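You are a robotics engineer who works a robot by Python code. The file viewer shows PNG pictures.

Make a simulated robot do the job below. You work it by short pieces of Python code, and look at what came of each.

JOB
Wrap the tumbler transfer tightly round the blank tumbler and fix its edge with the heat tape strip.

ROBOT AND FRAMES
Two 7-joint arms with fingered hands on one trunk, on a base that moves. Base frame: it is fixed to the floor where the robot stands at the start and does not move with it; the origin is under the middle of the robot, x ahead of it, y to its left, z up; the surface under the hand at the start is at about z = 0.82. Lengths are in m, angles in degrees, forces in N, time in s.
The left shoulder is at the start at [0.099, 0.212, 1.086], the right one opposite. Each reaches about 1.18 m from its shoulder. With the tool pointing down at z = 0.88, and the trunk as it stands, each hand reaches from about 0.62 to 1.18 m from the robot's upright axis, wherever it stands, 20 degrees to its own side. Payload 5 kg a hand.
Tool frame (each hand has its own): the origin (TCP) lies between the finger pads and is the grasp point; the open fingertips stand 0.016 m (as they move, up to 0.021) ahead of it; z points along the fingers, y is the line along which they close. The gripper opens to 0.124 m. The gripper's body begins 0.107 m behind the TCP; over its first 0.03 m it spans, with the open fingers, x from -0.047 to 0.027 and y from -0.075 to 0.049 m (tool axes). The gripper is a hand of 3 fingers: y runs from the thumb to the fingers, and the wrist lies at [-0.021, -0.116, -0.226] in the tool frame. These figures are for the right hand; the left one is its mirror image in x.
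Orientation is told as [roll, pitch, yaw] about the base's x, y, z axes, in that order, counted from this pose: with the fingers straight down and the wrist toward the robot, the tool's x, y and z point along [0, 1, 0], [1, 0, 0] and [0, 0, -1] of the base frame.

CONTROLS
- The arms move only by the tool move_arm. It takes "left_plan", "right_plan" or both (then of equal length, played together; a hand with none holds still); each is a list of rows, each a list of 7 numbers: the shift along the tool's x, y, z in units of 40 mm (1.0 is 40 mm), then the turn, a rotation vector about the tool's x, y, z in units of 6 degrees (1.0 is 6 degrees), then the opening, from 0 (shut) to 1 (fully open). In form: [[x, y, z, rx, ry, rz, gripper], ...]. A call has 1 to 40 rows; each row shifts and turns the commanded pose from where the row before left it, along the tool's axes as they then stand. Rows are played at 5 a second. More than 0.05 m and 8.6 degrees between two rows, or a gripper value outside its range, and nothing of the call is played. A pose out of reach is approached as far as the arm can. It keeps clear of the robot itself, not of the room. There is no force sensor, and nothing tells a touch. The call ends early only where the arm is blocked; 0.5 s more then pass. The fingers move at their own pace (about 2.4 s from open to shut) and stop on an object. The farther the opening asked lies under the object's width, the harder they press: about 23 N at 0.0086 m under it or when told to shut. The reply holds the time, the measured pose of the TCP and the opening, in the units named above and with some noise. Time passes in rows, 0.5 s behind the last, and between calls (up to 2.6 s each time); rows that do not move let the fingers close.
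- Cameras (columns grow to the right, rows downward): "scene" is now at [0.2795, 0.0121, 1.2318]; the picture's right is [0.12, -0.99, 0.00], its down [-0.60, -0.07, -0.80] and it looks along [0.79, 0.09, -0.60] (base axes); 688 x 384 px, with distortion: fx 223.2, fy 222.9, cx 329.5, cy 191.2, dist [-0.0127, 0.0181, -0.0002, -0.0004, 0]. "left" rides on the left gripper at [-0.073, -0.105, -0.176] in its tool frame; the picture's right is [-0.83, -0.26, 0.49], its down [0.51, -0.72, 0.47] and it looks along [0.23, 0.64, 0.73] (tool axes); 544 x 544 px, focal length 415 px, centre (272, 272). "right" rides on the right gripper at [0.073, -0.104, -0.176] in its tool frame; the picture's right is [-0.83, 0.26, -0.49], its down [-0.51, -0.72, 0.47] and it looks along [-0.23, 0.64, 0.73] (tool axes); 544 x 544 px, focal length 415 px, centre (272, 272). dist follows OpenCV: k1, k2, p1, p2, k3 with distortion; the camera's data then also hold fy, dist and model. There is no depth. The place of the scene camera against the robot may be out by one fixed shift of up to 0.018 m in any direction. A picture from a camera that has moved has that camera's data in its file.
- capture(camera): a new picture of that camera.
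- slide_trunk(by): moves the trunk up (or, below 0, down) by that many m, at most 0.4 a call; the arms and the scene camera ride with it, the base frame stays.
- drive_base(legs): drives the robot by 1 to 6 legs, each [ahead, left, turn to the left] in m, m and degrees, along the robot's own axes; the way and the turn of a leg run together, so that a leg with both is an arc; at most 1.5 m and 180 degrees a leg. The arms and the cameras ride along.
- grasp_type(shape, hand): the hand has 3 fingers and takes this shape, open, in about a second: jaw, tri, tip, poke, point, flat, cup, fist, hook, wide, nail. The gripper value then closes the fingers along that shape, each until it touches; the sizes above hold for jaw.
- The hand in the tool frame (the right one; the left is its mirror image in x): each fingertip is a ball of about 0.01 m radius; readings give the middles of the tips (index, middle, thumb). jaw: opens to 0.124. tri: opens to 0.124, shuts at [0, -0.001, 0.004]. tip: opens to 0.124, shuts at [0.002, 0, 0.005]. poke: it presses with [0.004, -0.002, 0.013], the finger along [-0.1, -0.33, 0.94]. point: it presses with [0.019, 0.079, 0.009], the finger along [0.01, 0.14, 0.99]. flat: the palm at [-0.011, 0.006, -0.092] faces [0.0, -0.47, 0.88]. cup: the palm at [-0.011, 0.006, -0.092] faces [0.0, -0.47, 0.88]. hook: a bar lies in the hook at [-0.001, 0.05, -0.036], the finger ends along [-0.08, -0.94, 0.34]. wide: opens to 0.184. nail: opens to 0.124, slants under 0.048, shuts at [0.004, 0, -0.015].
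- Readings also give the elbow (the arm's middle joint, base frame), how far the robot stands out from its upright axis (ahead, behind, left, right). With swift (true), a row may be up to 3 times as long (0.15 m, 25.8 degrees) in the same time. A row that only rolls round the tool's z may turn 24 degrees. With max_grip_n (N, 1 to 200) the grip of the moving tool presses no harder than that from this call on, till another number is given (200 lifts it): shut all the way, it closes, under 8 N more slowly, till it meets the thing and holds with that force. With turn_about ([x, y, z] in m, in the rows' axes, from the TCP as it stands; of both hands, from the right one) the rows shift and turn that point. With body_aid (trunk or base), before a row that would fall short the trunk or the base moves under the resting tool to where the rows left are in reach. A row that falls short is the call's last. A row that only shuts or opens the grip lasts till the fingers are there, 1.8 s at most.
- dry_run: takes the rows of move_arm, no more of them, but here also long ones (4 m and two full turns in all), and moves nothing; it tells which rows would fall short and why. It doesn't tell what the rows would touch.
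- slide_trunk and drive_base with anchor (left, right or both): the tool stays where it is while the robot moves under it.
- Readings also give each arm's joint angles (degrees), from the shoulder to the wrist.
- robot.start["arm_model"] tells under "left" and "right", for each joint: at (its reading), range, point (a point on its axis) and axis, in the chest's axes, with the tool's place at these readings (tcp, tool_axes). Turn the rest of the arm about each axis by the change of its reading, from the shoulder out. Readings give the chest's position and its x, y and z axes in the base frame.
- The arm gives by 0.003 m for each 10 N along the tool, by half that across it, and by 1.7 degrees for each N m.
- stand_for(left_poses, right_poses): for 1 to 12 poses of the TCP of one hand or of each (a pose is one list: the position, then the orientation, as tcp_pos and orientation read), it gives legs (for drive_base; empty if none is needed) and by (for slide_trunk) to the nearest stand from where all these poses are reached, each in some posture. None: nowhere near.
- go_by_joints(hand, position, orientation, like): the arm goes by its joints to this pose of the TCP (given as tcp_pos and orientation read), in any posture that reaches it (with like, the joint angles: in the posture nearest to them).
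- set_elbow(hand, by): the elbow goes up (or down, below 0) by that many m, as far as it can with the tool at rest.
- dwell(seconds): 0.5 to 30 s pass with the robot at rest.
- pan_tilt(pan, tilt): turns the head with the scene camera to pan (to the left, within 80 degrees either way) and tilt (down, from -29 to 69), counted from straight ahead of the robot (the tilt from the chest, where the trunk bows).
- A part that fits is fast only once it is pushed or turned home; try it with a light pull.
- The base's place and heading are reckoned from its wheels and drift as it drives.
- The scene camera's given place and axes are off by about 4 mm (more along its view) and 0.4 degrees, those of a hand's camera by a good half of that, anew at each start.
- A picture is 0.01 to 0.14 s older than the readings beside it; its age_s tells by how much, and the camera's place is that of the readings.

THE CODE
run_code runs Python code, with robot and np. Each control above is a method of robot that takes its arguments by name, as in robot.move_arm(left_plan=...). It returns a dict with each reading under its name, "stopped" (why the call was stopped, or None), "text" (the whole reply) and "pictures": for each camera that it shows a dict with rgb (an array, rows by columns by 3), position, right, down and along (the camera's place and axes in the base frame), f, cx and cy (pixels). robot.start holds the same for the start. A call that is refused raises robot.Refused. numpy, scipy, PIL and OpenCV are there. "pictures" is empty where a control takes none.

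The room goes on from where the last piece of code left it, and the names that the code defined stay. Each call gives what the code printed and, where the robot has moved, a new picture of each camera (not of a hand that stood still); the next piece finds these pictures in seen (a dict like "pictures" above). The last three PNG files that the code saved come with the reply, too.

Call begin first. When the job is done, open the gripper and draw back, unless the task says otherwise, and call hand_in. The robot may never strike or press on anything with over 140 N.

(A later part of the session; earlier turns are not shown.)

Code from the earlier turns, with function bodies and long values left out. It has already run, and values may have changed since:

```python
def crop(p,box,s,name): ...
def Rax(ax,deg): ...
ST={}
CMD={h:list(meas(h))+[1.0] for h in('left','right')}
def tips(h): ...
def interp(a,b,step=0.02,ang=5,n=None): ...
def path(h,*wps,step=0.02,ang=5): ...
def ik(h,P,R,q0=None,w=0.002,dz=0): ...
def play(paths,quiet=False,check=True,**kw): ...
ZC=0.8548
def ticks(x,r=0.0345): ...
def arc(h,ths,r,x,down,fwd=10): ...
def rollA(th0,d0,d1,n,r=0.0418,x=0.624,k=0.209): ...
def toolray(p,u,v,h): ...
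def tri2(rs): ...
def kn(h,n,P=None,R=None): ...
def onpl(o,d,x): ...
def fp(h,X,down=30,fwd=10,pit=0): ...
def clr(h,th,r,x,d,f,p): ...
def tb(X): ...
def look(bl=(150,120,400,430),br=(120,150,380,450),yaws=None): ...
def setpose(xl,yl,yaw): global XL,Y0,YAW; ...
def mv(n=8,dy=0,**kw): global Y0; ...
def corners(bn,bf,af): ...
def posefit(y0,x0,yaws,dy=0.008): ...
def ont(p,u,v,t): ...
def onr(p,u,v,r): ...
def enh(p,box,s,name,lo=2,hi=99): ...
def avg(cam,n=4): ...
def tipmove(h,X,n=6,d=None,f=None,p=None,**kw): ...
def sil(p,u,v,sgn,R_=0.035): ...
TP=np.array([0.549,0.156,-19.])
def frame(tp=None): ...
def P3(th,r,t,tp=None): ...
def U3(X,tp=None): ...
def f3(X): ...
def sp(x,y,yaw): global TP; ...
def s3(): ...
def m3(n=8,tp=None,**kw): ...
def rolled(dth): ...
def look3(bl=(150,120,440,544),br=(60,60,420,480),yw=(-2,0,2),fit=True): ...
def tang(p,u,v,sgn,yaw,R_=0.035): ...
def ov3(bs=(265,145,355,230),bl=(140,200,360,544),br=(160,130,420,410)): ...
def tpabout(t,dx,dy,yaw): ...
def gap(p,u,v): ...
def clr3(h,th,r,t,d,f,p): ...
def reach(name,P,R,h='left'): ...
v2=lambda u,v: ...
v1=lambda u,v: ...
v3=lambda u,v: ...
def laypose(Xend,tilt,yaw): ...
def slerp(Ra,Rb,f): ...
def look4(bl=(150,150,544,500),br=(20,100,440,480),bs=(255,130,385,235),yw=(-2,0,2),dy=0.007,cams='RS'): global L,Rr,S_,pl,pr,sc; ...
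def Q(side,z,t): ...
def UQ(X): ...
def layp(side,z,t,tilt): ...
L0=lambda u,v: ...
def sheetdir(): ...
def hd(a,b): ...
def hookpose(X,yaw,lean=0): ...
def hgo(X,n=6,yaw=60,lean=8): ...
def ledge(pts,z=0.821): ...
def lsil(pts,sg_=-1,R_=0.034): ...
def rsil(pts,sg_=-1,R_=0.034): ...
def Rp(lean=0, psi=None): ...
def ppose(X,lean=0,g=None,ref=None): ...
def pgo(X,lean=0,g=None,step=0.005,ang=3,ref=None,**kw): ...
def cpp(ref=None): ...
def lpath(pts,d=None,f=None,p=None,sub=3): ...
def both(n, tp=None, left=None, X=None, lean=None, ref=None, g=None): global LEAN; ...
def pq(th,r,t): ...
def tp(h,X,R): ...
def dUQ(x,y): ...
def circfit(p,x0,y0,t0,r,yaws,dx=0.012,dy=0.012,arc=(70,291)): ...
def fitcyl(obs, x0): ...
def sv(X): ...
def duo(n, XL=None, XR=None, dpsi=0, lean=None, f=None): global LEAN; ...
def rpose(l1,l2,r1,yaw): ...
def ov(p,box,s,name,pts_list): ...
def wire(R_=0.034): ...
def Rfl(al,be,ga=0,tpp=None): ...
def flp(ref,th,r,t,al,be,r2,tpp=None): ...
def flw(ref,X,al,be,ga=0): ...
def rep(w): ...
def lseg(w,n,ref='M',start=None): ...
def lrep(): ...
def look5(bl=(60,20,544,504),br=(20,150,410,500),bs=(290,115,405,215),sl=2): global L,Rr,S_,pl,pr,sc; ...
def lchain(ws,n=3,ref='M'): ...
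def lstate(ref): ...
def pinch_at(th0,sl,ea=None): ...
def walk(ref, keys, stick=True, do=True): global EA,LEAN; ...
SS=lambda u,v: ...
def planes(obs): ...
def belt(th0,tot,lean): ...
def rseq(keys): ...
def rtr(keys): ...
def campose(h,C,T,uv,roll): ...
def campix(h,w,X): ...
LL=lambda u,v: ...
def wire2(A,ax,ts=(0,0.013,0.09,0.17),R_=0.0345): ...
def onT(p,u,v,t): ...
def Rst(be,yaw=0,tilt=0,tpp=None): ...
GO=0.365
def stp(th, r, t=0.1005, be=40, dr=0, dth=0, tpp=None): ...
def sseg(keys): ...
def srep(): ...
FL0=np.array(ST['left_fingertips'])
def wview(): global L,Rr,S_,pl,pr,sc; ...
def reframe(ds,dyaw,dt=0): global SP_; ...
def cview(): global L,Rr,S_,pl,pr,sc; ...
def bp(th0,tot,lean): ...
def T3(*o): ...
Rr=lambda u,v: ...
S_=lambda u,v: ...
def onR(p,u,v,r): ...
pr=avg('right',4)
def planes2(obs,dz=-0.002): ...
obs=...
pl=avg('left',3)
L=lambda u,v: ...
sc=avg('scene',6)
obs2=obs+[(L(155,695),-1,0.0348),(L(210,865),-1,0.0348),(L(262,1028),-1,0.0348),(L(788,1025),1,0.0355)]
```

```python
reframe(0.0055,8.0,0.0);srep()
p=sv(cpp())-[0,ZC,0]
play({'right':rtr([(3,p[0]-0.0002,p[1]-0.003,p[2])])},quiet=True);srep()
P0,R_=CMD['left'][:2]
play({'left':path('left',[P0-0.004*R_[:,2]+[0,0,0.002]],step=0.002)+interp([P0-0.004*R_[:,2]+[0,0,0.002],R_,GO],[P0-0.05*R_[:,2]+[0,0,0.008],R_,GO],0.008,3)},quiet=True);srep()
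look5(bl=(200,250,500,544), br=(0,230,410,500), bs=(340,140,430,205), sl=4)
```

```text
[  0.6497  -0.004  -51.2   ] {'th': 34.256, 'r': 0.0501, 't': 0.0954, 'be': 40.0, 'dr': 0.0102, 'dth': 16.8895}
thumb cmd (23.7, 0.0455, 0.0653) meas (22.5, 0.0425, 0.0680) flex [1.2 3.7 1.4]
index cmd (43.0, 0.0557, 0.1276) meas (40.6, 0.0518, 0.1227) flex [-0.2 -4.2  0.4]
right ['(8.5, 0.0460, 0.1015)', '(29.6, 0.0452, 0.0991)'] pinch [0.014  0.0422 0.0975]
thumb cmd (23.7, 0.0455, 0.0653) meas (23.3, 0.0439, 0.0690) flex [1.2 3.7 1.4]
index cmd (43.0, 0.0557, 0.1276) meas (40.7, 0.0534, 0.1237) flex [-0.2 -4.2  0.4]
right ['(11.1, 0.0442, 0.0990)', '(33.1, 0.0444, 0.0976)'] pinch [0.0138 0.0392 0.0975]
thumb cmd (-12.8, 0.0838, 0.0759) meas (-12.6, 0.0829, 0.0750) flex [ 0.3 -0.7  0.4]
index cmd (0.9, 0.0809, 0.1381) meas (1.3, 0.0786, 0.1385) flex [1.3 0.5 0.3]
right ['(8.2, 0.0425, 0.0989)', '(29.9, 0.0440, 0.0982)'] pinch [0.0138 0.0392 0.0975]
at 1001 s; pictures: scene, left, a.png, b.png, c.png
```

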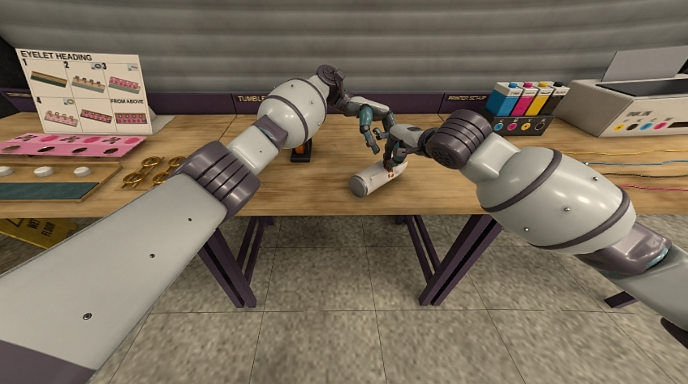

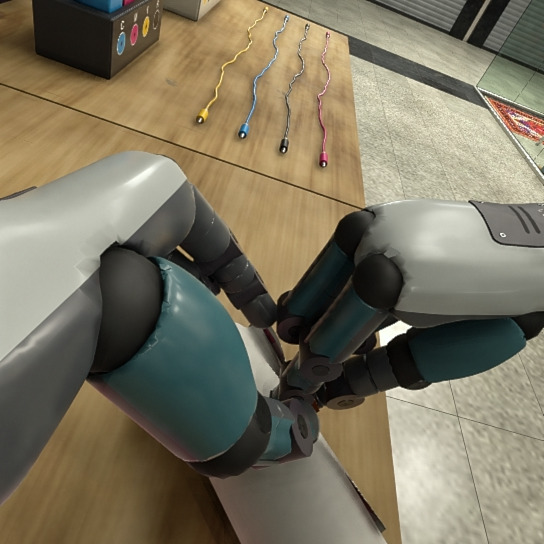

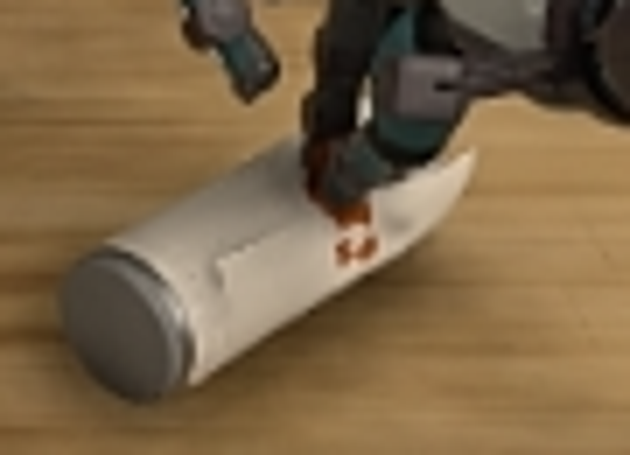

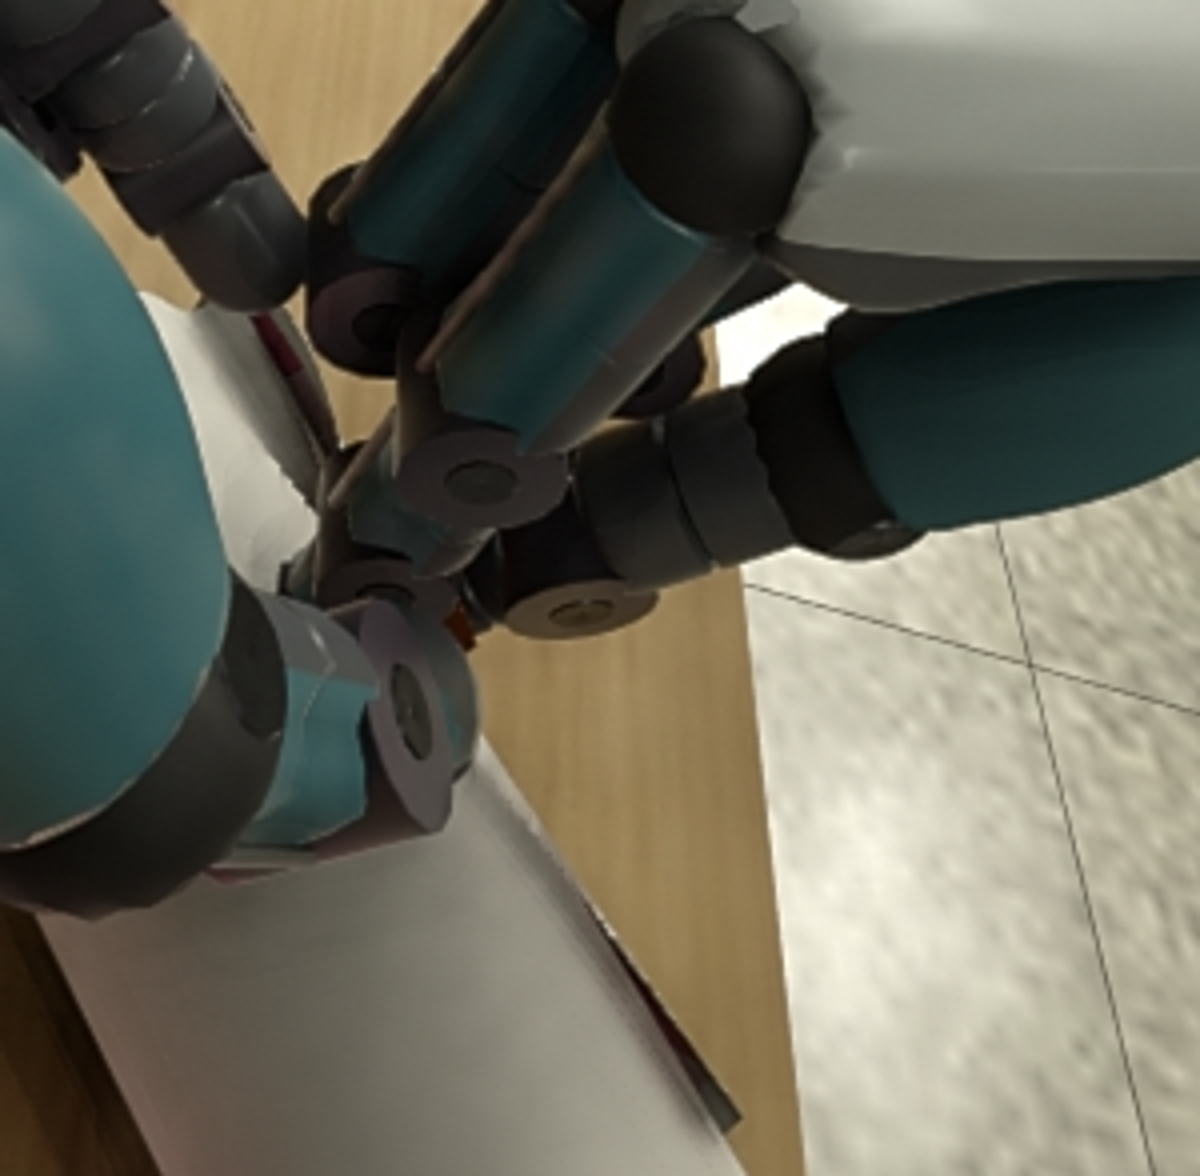

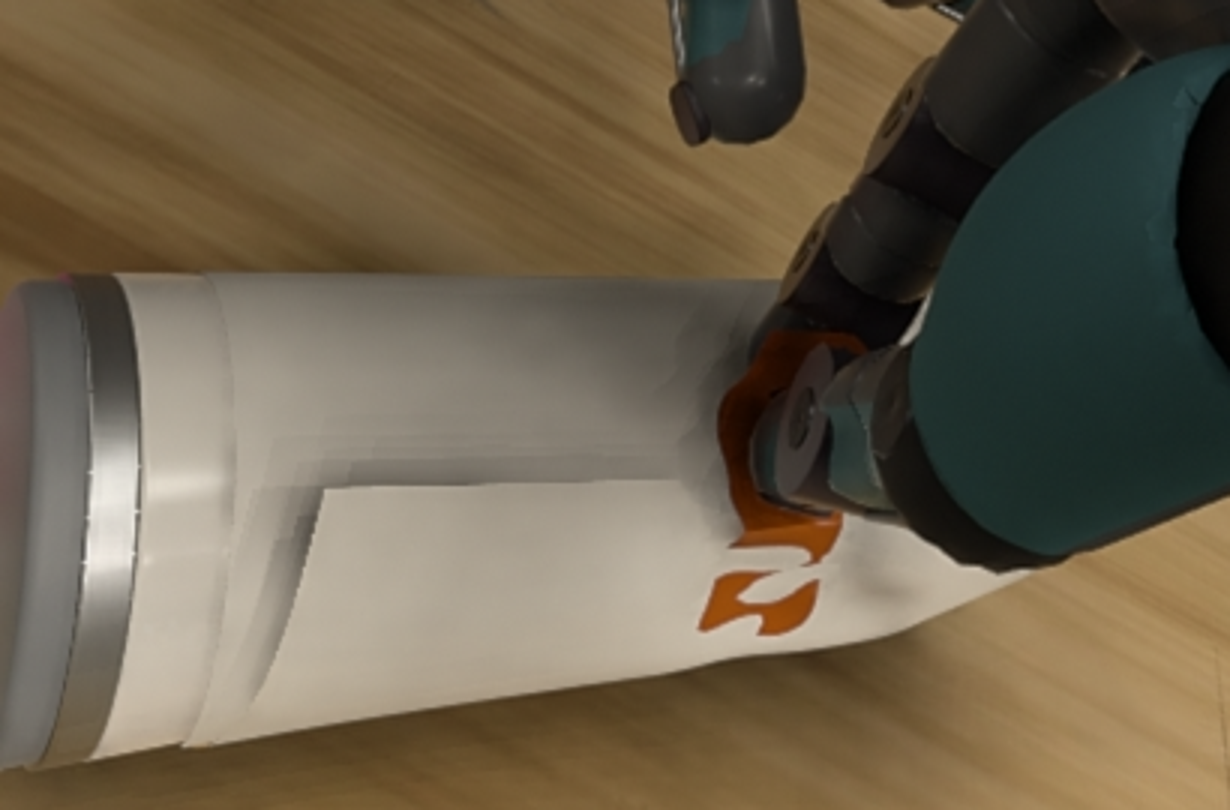

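```python
P0,R_=CMD['left'][:2]
mid=[Q(-0.10,1.0,0.02),R_,GO]
cur=CMD['left'];CMD['left']=mid
for side,dz,t in ((-0.06,0.11,-0.20),(-0.03,0.10,-0.22),(-0.08,0.12,-0.17)):
  for uv in ((400,330),(430,300)):
    for roll in (-30,0,30):
        w=campose('left',Q(side,ZC+dz,t),Q(0,ZC+0.02,0.07),uv,roll);q,e,ea_,pts=ik('left',w[0],w[1],q0=[70,28,-27,100,95,-50,-50])
        print(side,dz,t,uv,roll,q,e,sv(w[0]).round(3),[sv(w[0]+w[1]@FL0[k]).round(3) for k in (0,2)],pts[-1].round(3))
CMD['left']=cur
```

```text
-0.06 0.11 -0.2 (400, 330) -30 [ 55.  12. -15. 101.  64. -52.  27.] 0.0 [-0.06   0.85  -0.015] [array([-0.079,  0.855,  0.011]), array([-0.035,  0.843, -0.036])] [0.613 0.229 0.887]
-0.06 0.11 -0.2 (400, 330) 0 [ 64.  21. -25.  97.  79. -43.  -3.] 0.0 [-0.079  0.876 -0.002] [array([-0.089,  0.891,  0.025]), array([-0.064,  0.857, -0.025])] [0.648 0.232 0.923]
-0.06 0.11 -0.2 (400, 330) 30 [ 70.  24. -29.  96.  87. -44. -33.] 0.0 [-0.081  0.908  0.009] [array([-0.078,  0.928,  0.035]), array([-0.081,  0.883, -0.012])] [0.662 0.222 0.97 ]
-0.06 0.11 -0.2 (430, 300) -30 [ 54.  12. -13. 102.  58. -57.  32.] 0.0 [-0.06   0.832 -0.028] [array([-0.081,  0.834, -0.002]), array([-0.035,  0.827, -0.048])] [0.606 0.234 0.886]
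-0.06 0.11 -0.2 (430, 300) 0 [ 62.  20. -22.  98.  69. -48.   4.] 0.0 [-0.09   0.859 -0.012] [array([-0.102,  0.872,  0.016]), array([-0.074,  0.842, -0.035])] [0.642 0.24  0.921]
-0.06 0.11 -0.2 (430, 300) 30 [ 69.  24. -28.  97.  78. -44. -24.] 0.0 [-0.1    0.898  0.003] [array([-0.1  ,  0.917,  0.03 ]), array([-0.098,  0.874, -0.019])] [0.659 0.231 0.967]
-0.03 0.1 -0.22 (400, 330) -30 [ 49.   5.  -8. 106.  56. -53.  23.] 0.0 [-0.053  0.85  -0.03 ] [array([-0.075,  0.858, -0.007]), array([-0.027,  0.842, -0.048])] [0.578 0.228 0.879]
-0.03 0.1 -0.22 (400, 330) 0 [ 57.  16. -18. 103.  68. -44.  -2.] 0.0 [-0.072  0.877 -0.021] [array([-0.084,  0.895,  0.004]), array([-0.056,  0.857, -0.041])] [0.609 0.236 0.917]
-0.03 0.1 -0.22 (400, 330) 30 [ 64.  23. -25. 103.  77. -41. -28.] 0.0 [-0.074  0.911 -0.012] [array([-0.073,  0.932,  0.013]), array([-0.073,  0.884, -0.031])] [0.622 0.229 0.965]
-0.03 0.1 -0.22 (430, 300) -30 [ 48.   4.  -6. 108.  50. -58.  28.] 0.0 [-0.052  0.831 -0.042] [array([-0.075,  0.835, -0.019]), array([-0.026,  0.825, -0.06 ])] [0.57  0.233 0.877]
-0.03 0.1 -0.22 (430, 300) 0 [ 55.  13. -14. 105.  59. -49.   4.] 0.0 [-0.083  0.86  -0.031] [array([-0.097,  0.875, -0.006]), array([-0.065,  0.842, -0.051])] [0.603 0.243 0.914]
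-0.03 0.1 -0.22 (430, 300) 30 [ 62.  21. -21. 104.  67. -44. -20.] 0.0 [-0.093  0.9   -0.019] [array([-0.095,  0.921,  0.007]), array([-0.089,  0.875, -0.04 ])] [0.618 0.237 0.961]
-0.08 0.12 -0.17 (400, 330) -30 [ 62.  17. -22.  95.  70. -52.  28.] 0.0 [-0.061  0.848  0.006] [array([-0.079,  0.851,  0.034]), array([-0.039,  0.843, -0.017])] [0.647 0.217 0.896]
-0.08 0.12 -0.17 (400, 330) 0 [ 71.  22. -30.  90.  85. -46.  -5.] 0.0 [-0.079  0.872  0.022] [array([-0.087,  0.886,  0.051]), array([-0.067,  0.855, -0.003])] [0.683 0.216 0.931]
-0.08 0.12 -0.17 (400, 330) 30 [ 76.  21. -32.  88.  91. -50. -35.] 0.0 [-0.081  0.904  0.036] [array([-0.076,  0.922,  0.062]), array([-0.083,  0.88 ,  0.013])] [0.699 0.203 0.976]
-0.08 0.12 -0.17 (430, 300) -30 [ 61.  17. -21.  96.  65. -57.  33.] 0.0 [-0.064  0.831 -0.008] [array([-0.081,  0.831,  0.02 ]), array([-0.04 ,  0.828, -0.031])] [0.641 0.224 0.897]
-0.08 0.12 -0.17 (430, 300) 0 [ 69.  21. -29.  91.  76. -49.   2.] 0.0 [-0.092  0.857  0.012] [array([-0.101,  0.868,  0.042]), array([-0.077,  0.841, -0.013])] [0.678 0.224 0.93 ]
-0.08 0.12 -0.17 (430, 300) 30 [ 75.  22. -32.  89.  84. -48. -28.] 0.0 [-0.101  0.894  0.031] [array([-0.098,  0.912,  0.059]), array([-0.1  ,  0.872,  0.007])] [0.697 0.212 0.975]
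at 1001 s; pictures: none, as the robot has not moved
```

```python
cur=CMD['left'];CMD['left']=mid
w=campose('left',Q(-0.05,ZC+0.13,-0.21),Q(0,ZC+0.02,0.07),(400,360),30);CMD['left']=cur
print(ik('left',w[0],w[1],q0=[70,28,-27,100,95,-50,-50])[:3],sv(w[0]).round(3),[sv(w[0]+w[1]@FL0[k]).round(3) for k in (0,1,2)])
m1=[CMD['left'][0]-0.03*R_[:,2]+[0,0,0.01],R_,GO]
P_=path('left',m1,mid,w,step=0.018,ang=4.5);print(len(P_),[(sv(p[0]).round(3).tolist()) for p in P_[::3]])
play({'left':P_},quiet=True);VIEW_C=list(CMD['left'])
look5(bl=(300,240,520,460), br=(0,230,410,500), bs=(340,140,430,205), sl=5)
```

```text
(array([ 71.,  25., -29.,  99.,  85., -45., -32.]), np.float64(0.0), np.float64(0.0)) [-0.072  0.934  0.   ] [array([-0.068,  0.954,  0.026]), array([-0.099,  0.969, -0.04 ]), array([-0.074,  0.908, -0.02 ])]
25 [[-0.019, 0.948, 0.11], [-0.043, 0.972, 0.101], [-0.072, 0.986, 0.06], [-0.1, 1.0, 0.02], [-0.094, 0.987, 0.016], [-0.089, 0.973, 0.012], [-0.083, 0.96, 0.008], [-0.078, 0.947, 0.004], [-0.072, 0.934, 0.0]]
at 1009 s; pictures: scene, left, a.png, b.png, c.png
```

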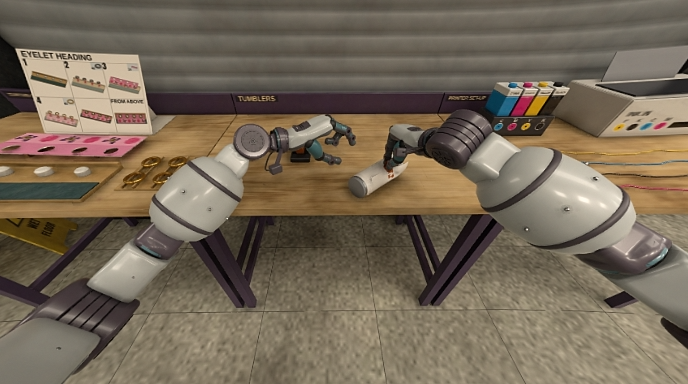

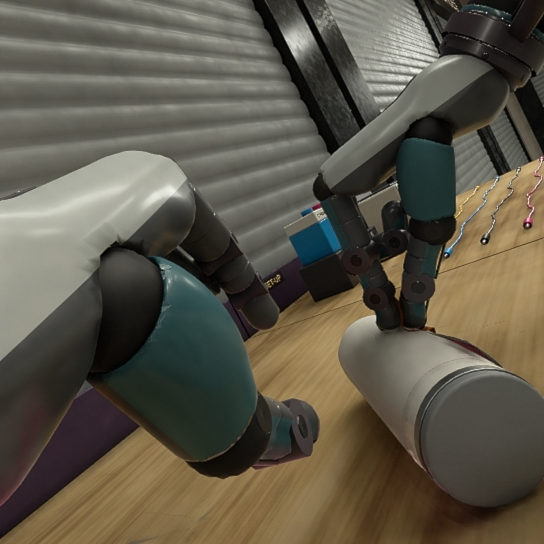

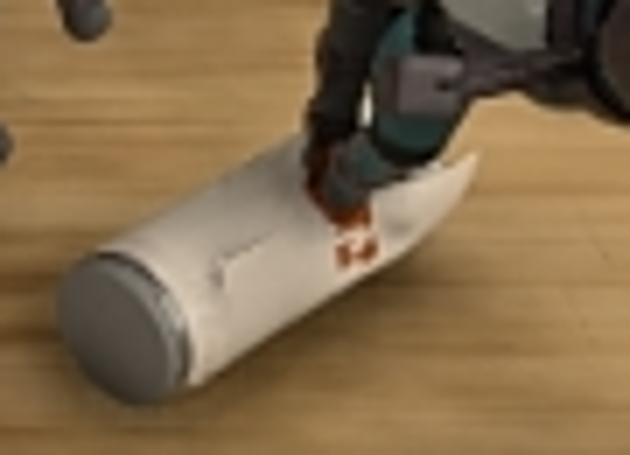

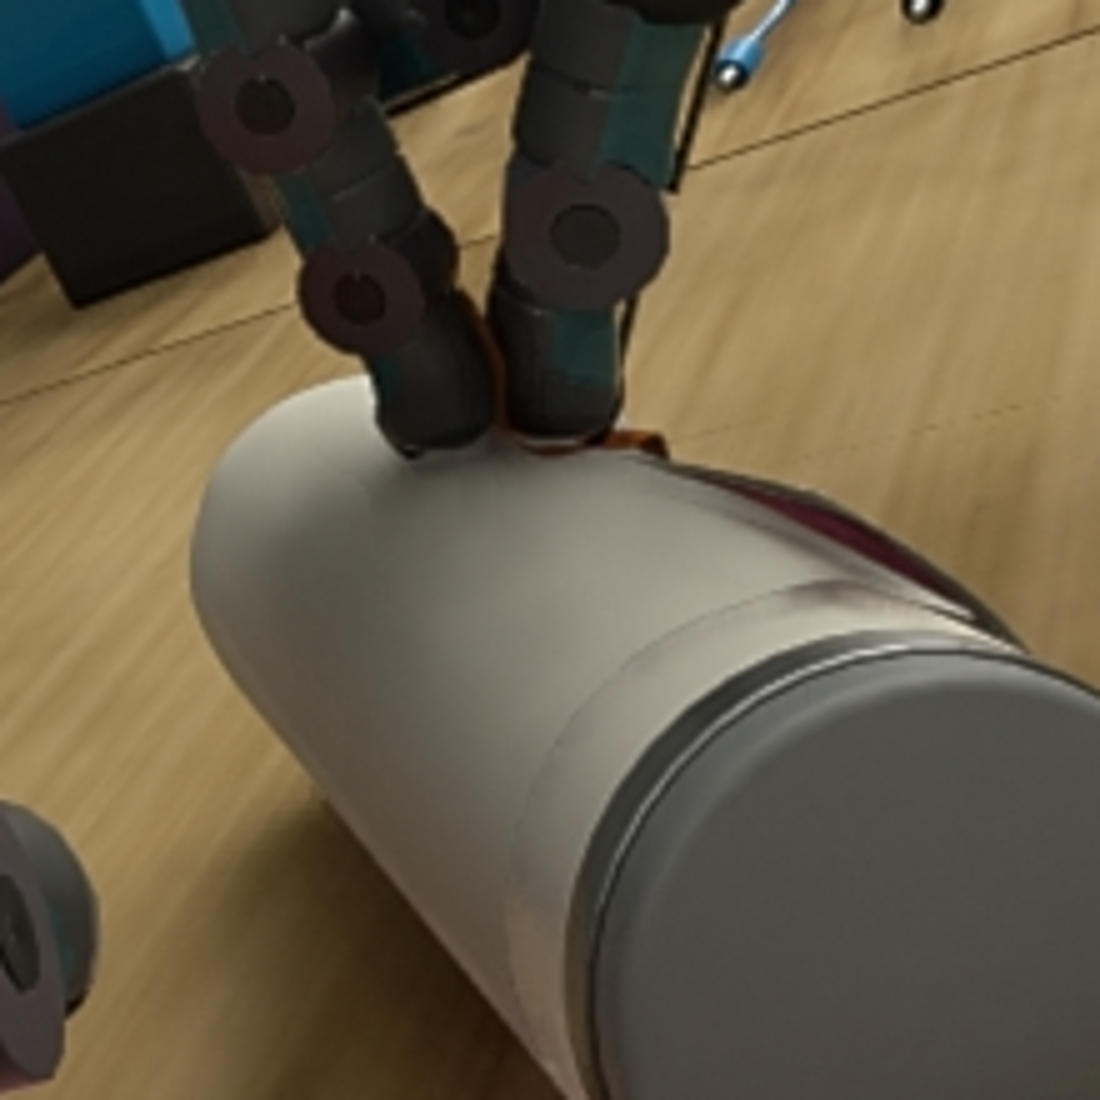

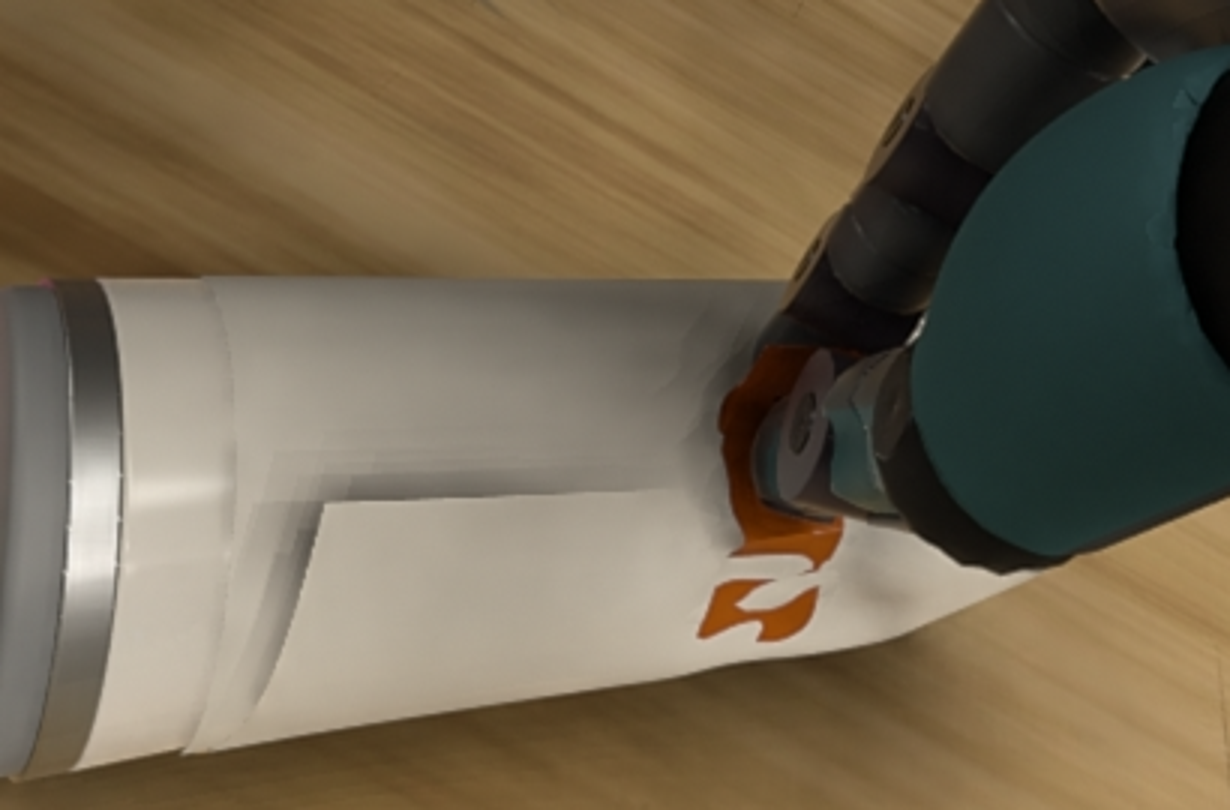

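```python
def THg(g): return np.array([-0.0028*max(0,1-g/0.08),-0.0108-0.0615*g,0.0053-0.003*g])
P0,R0r=CMD['right'][:2];XT=P0+R0r@THg(0);print(f3(XT))
ps=[];gs=np.arange(0.03,0.2101,0.03)
ax=-R0r[:,0]*np.sign(-R0r[:,0]@frame()[1])
for i,g in enumerate(gs):
    Rn=Rax(ax,10*min(1,(i+1)/4))@R0r
    ps.append([XT-Rn@THg(g),Rn,max(0.0,g-0.015) if i>0 else 0.0])
ps.append([ps[-1][0],ps[-1][1],0.225]);ps[-1][0]=XT-ps[-1][1]@THg(0.225)
print([f3(p[0]+p[1]@[0.002,0.008+0.0625*p[2],0.005]) for p in ps],[round(p[2],3) for p in ps])
```

```text
(32.4, 0.0427, 0.0968)
['(6.4, 0.0445, 0.1041)', '(2.8, 0.0468, 0.1072)', '(0.3, 0.0493, 0.1095)', '(-2.1, 0.0522, 0.1111)', '(-4.9, 0.0541, 0.1129)', '(-7.5, 0.0561, 0.1147)', '(-10.0, 0.0582, 0.1166)', '(-11.7, 0.0599, 0.1179)'] [0.0, np.float64(0.045), np.float64(0.075), np.float64(0.105), np.float64(0.135), np.float64(0.165), np.float64(0.195), 0.225]
at 1009 s; pictures: none, as the robot has not moved
```

```python
for p in ps: p[2]=float(p[2])
play({'right':ps},quiet=True);print([f3(x) for x in tips('right')],np.array(ST['right_fingertips']))
look5(bl=(330,260,480,390), br=(100,260,340,480), bs=(340,140,430,205), sl=8);crop(pr,(100,260,340,480),5,'c.png')
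```

```text
['(-14.8, 0.0619, 0.1232)', '(25.0, 0.1072, 0.1053)', '(32.0, 0.0428, 0.0981)'] [[ 0.0009  0.0296  0.0054]
 [-0.0128 -0.0053 -0.0582]
 [ 0.     -0.022   0.0036]]
at 1012 s; pictures: scene, right, a.png, b.png, c.png
```

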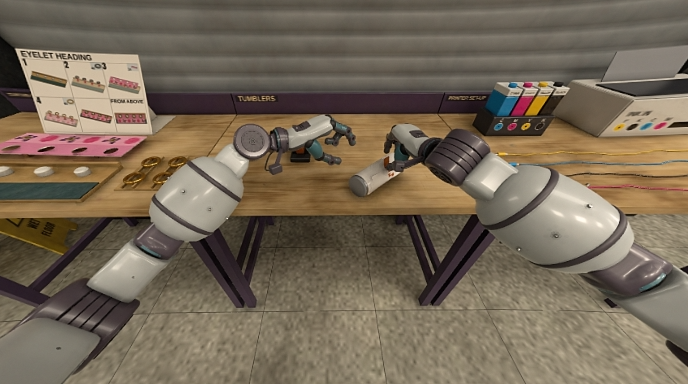

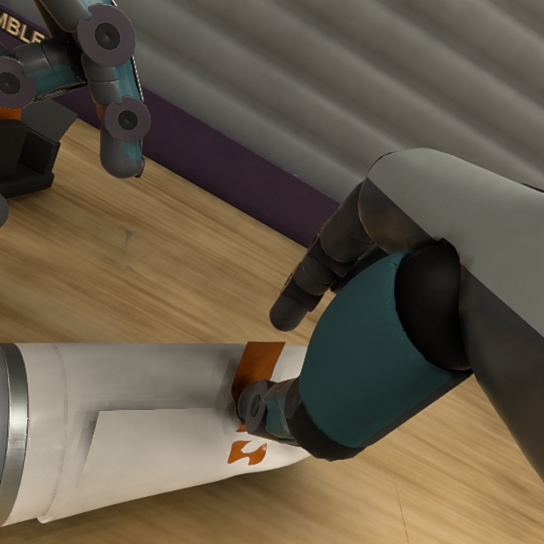

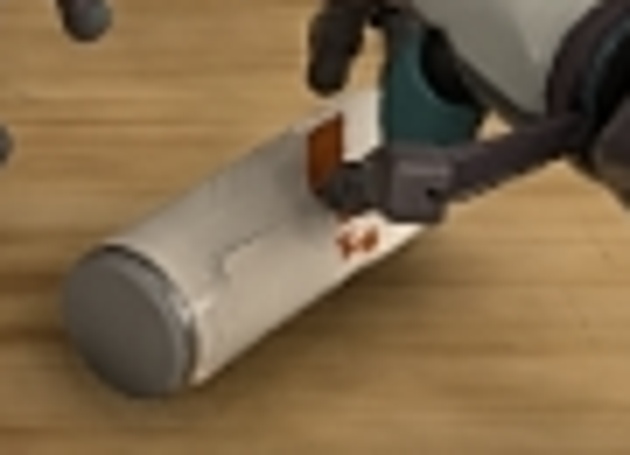

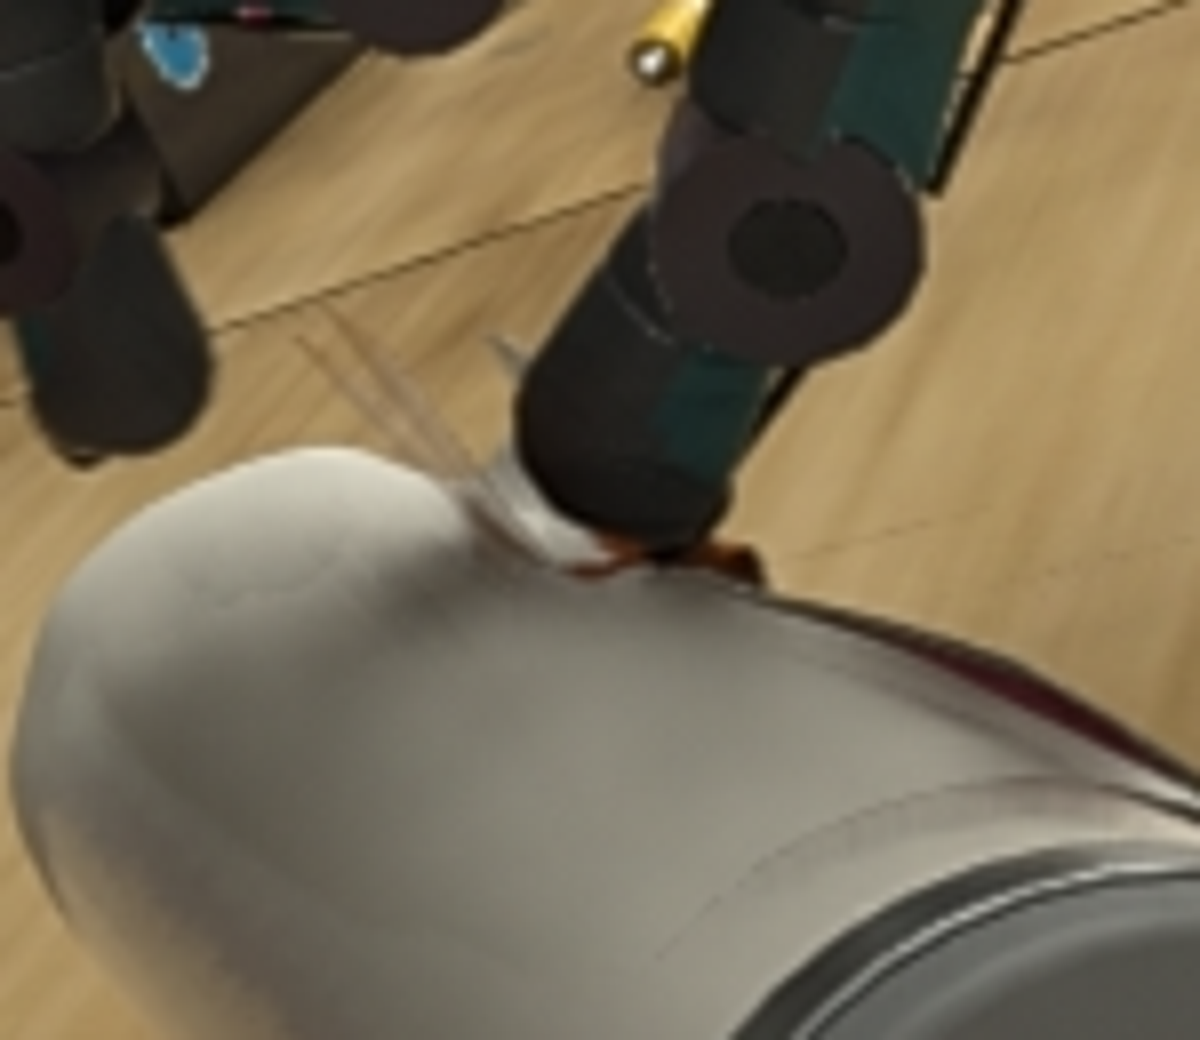

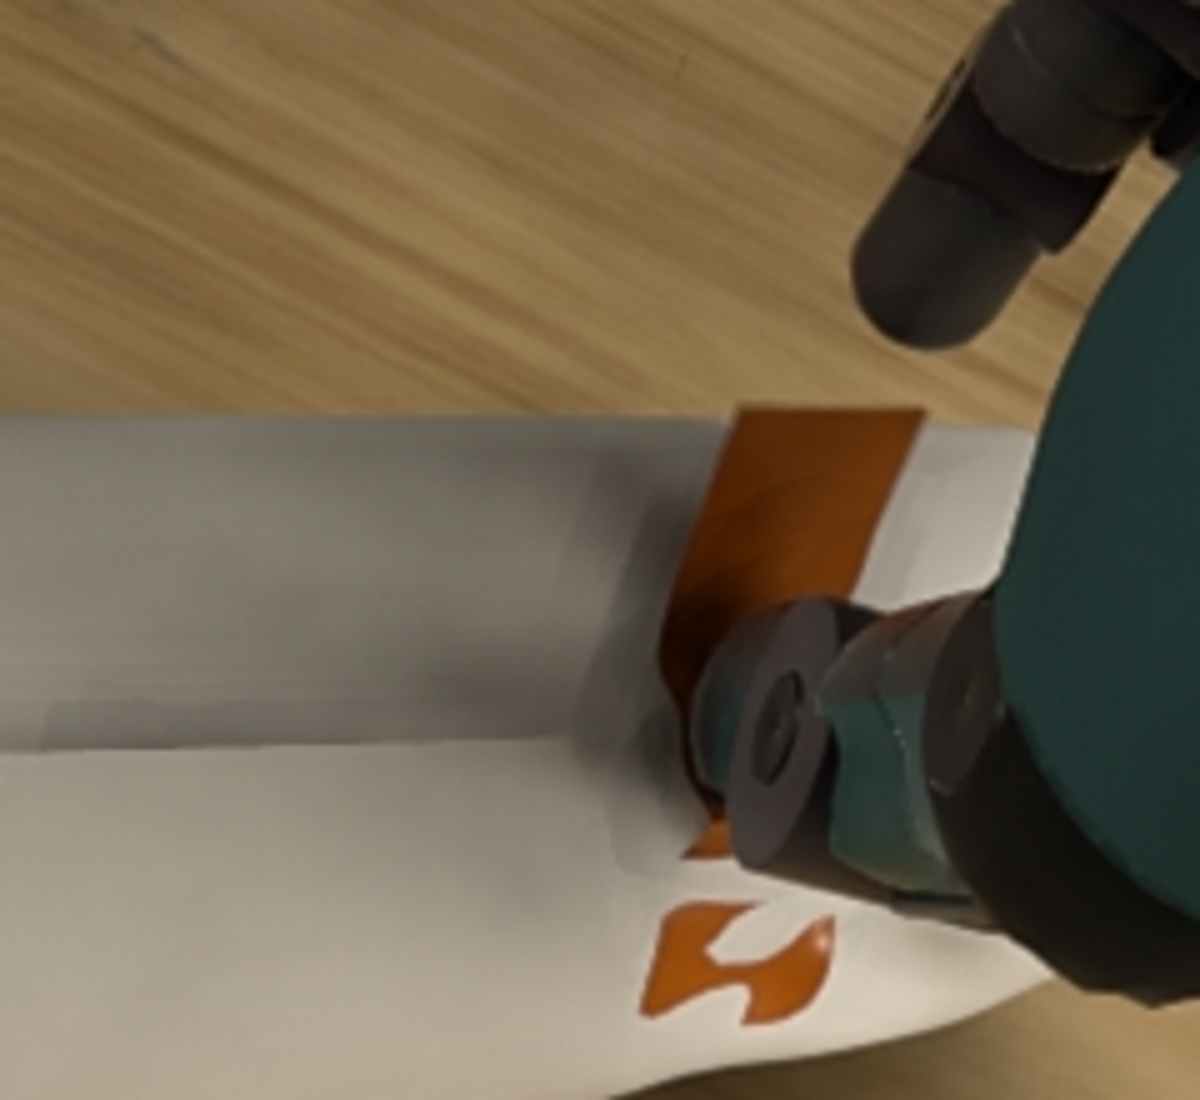

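```python
pl=avg('left',3);pr=avg('right',3);sc=avg('scene',3)
def wires(): return [([P3(a,0.0342,t) for a in range(0,361,10)],c) for t,c in ((0.001,(255,0,0)),(0.013,(0,255,0)),(0.10,(255,255,0)),(0.17,(0,255,255)))]
ov(pl,(320,280,544,520),5,'b.png',wires());ov(pr,(0,310,350,544),3.5,'c.png',wires());ov(sc,(340,140,430,205),10,'a.png',wires())
L=lambda u,v:(pl,320+u/5,280+v/5);Rr=lambda u,v:(pr,u/3.5,310+v/3.5);S_=lambda u,v:(sc,340+u/10,140+v/10)
```

```text
at 1012 s; pictures: b.png, c.png, a.png
```

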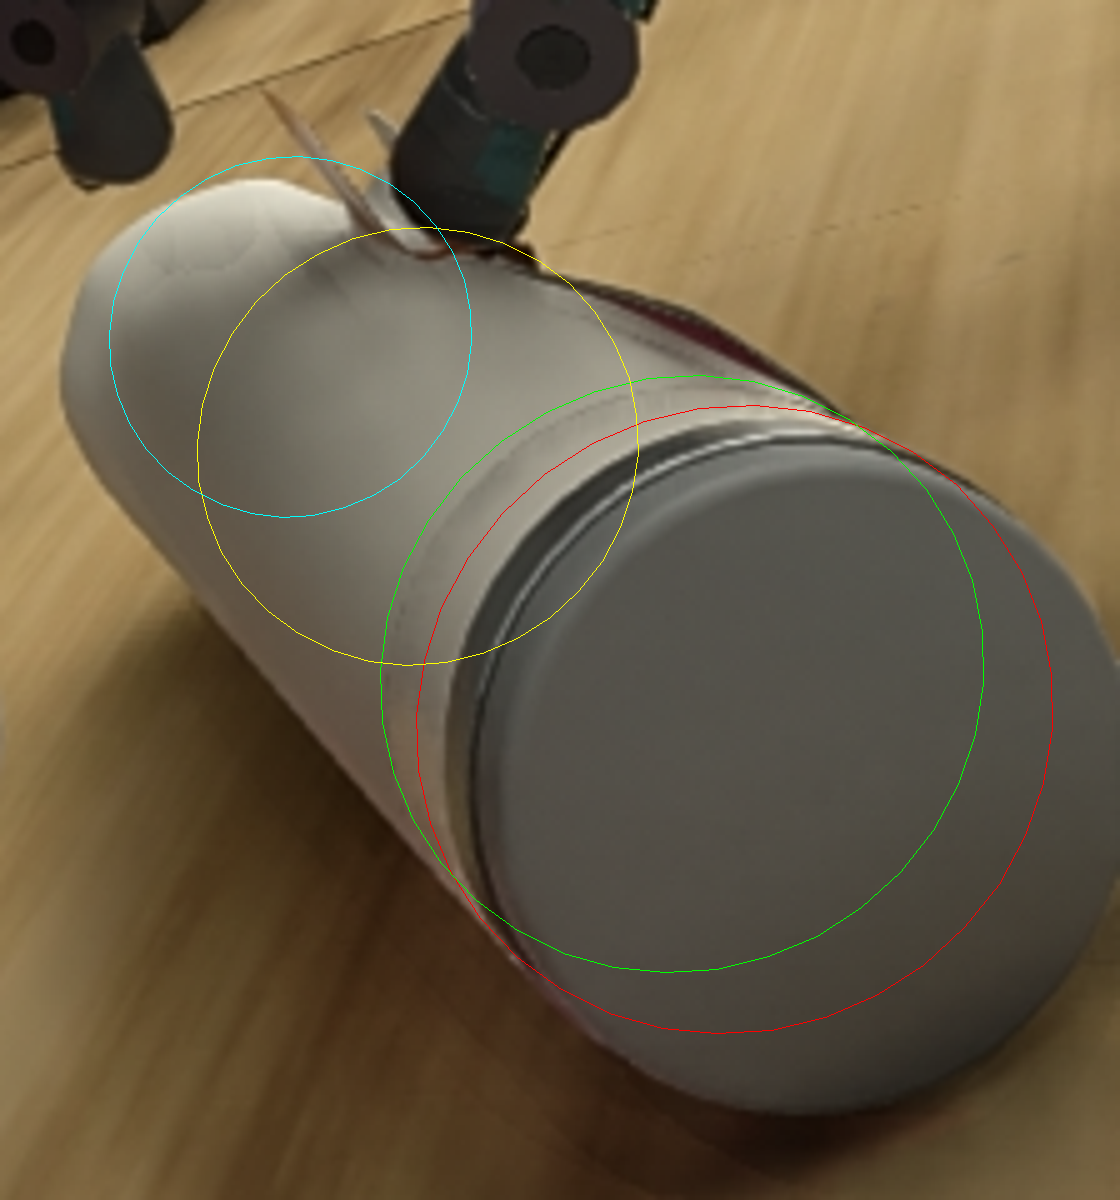

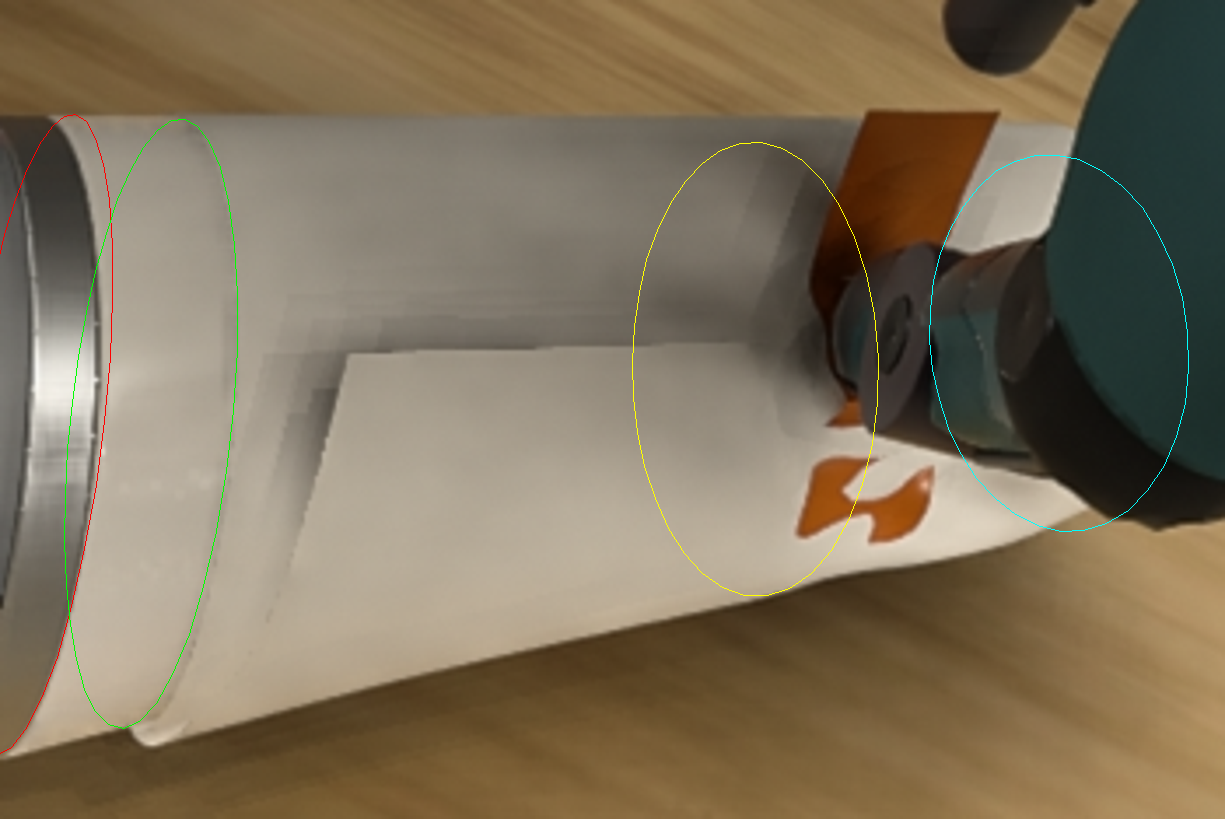

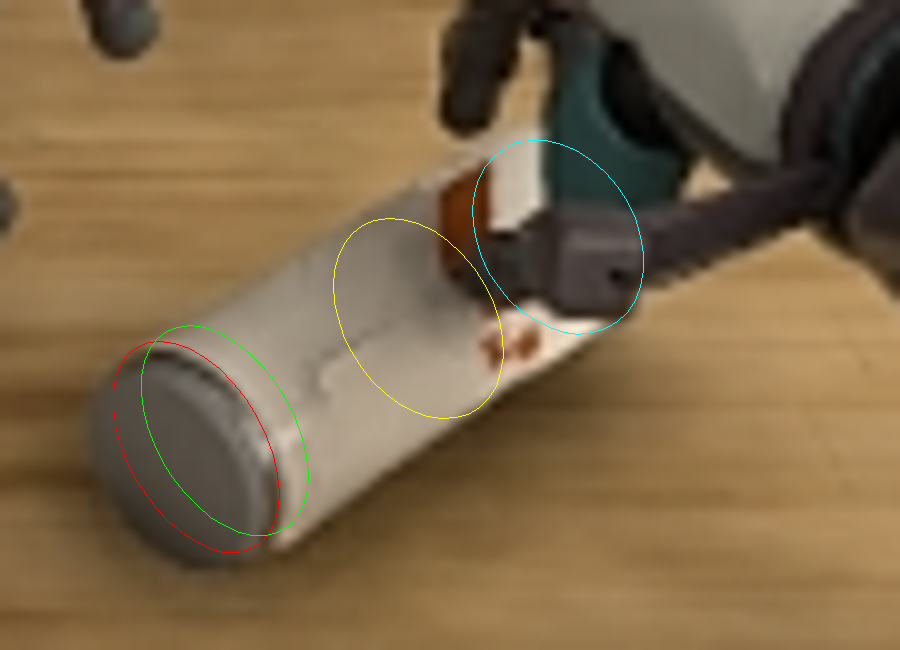

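```python
c_,a_,s_=frame();n=c_-a_*0.013+s_*0.0004;sp(n[0],n[1],TP[2]+1.7);print(TP)
T3(Rr(868,112),S_(440,196));T3(Rr(998,112),S_(486,168));T3(Rr(868,112),L(265,92));T3(Rr(998,112),L(265,92));T3(Rr(812,285),L(425,255));T3(Rr(798,537),S_(483,362))
print([f3(x) for x in tips('right')], f3(CMD['right'][0]+CMD['right'][1]@np.array(ST['right_fingertips'])[2]))
```

```text
[  0.6412   0.0059 -49.5   ]
(15.4, 0.0683, 0.0896) [0.0181 0.0658 0.0896] [0.0008, 0.0008]
(17.1, 0.0732, 0.1065) [0.0216 0.07   0.1065] [0.0014, 0.0014]
(6.3, 0.0603, 0.1025) [0.0066 0.0599 0.1025] [0.0029, 0.0029]
(9.1, 0.0591, 0.1248) [0.0093 0.0583 0.1248] [0.0011, 0.0011]
(26.3, 0.0335, 0.1032) [0.0149 0.03   0.1032] [0.0006, 0.0006]
(70.3, 0.0441, 0.0947) [0.0415 0.0149 0.0947] [0.001, 0.001]
['(-11.5, 0.0610, 0.1366)', '(26.5, 0.1085, 0.1169)', '(35.2, 0.0444, 0.1104)'] (32.5, 0.0453, 0.1102)
at 1012 s; pictures: none, as the robot has not moved
```

```python
THT=np.array(ST['right_fingertips'])[2].copy()
def tseq(keys,ref=None):
    # keys: (n,th,r,t[,extra lean to the left]) for the right thumb
    ref=THT if ref is None else ref
    out=[];P0,Ra,g=CMD['right'];u0=U3(P0+Ra@ref);a_=frame()[1]
    for k in keys:
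        u1=np.array(k[1:4],float);dl=k[4] if len(k)>4 else 0
        for u in np.linspace(0,1,k[0]+1)[1:]:
            Rn=Rax(a_,-dl*u)@Ra;out.append([P3(*(u0+(u1-u0)*u))-Rn@ref,Rn,g])
        u0=u1;Ra=Rn
    return out
ps=tseq([(1,31,0.0478,0.1105),(2,22,0.0478,0.1115),(2,21.5,0.0428,0.112),(2,21.5,0.0428,0.112),(2,21,0.0475,0.112),(2,11,0.0475,0.112,5),(2,10.5,0.0428,0.112),(1,10.5,0.0428,0.112)])
print([f3(p[0]+p[1]@[0.001,0.0296,0.005]) for p in ps[::3]])
play({'right':ps},quiet=True);print([f3(x) for x in tips('right')],np.array(ST['right_fingertips']))
look5(bl=(330,260,520,420), br=(100,260,340,480), bs=(340,140,430,205), sl=6);crop(pr,(0,260,360,544),3.4,'c.png')
```

```text
['(-11.4, 0.0664, 0.1362)', '(-17.6, 0.0694, 0.1375)', '(-19.0, 0.0676, 0.1377)', '(-20.7, 0.0727, 0.1377)', '(-26.9, 0.0704, 0.1377)']
['(-22.1, 0.0683, 0.1333)', '(13.6, 0.1103, 0.1187)', '(14.1, 0.0460, 0.1108)'] [[ 0.002   0.0236  0.0044]
 [-0.0127 -0.0043 -0.0573]
 [-0.0004 -0.0234  0.0033]]
at 1015 s; pictures: scene, right, a.png, b.png, c.png
```

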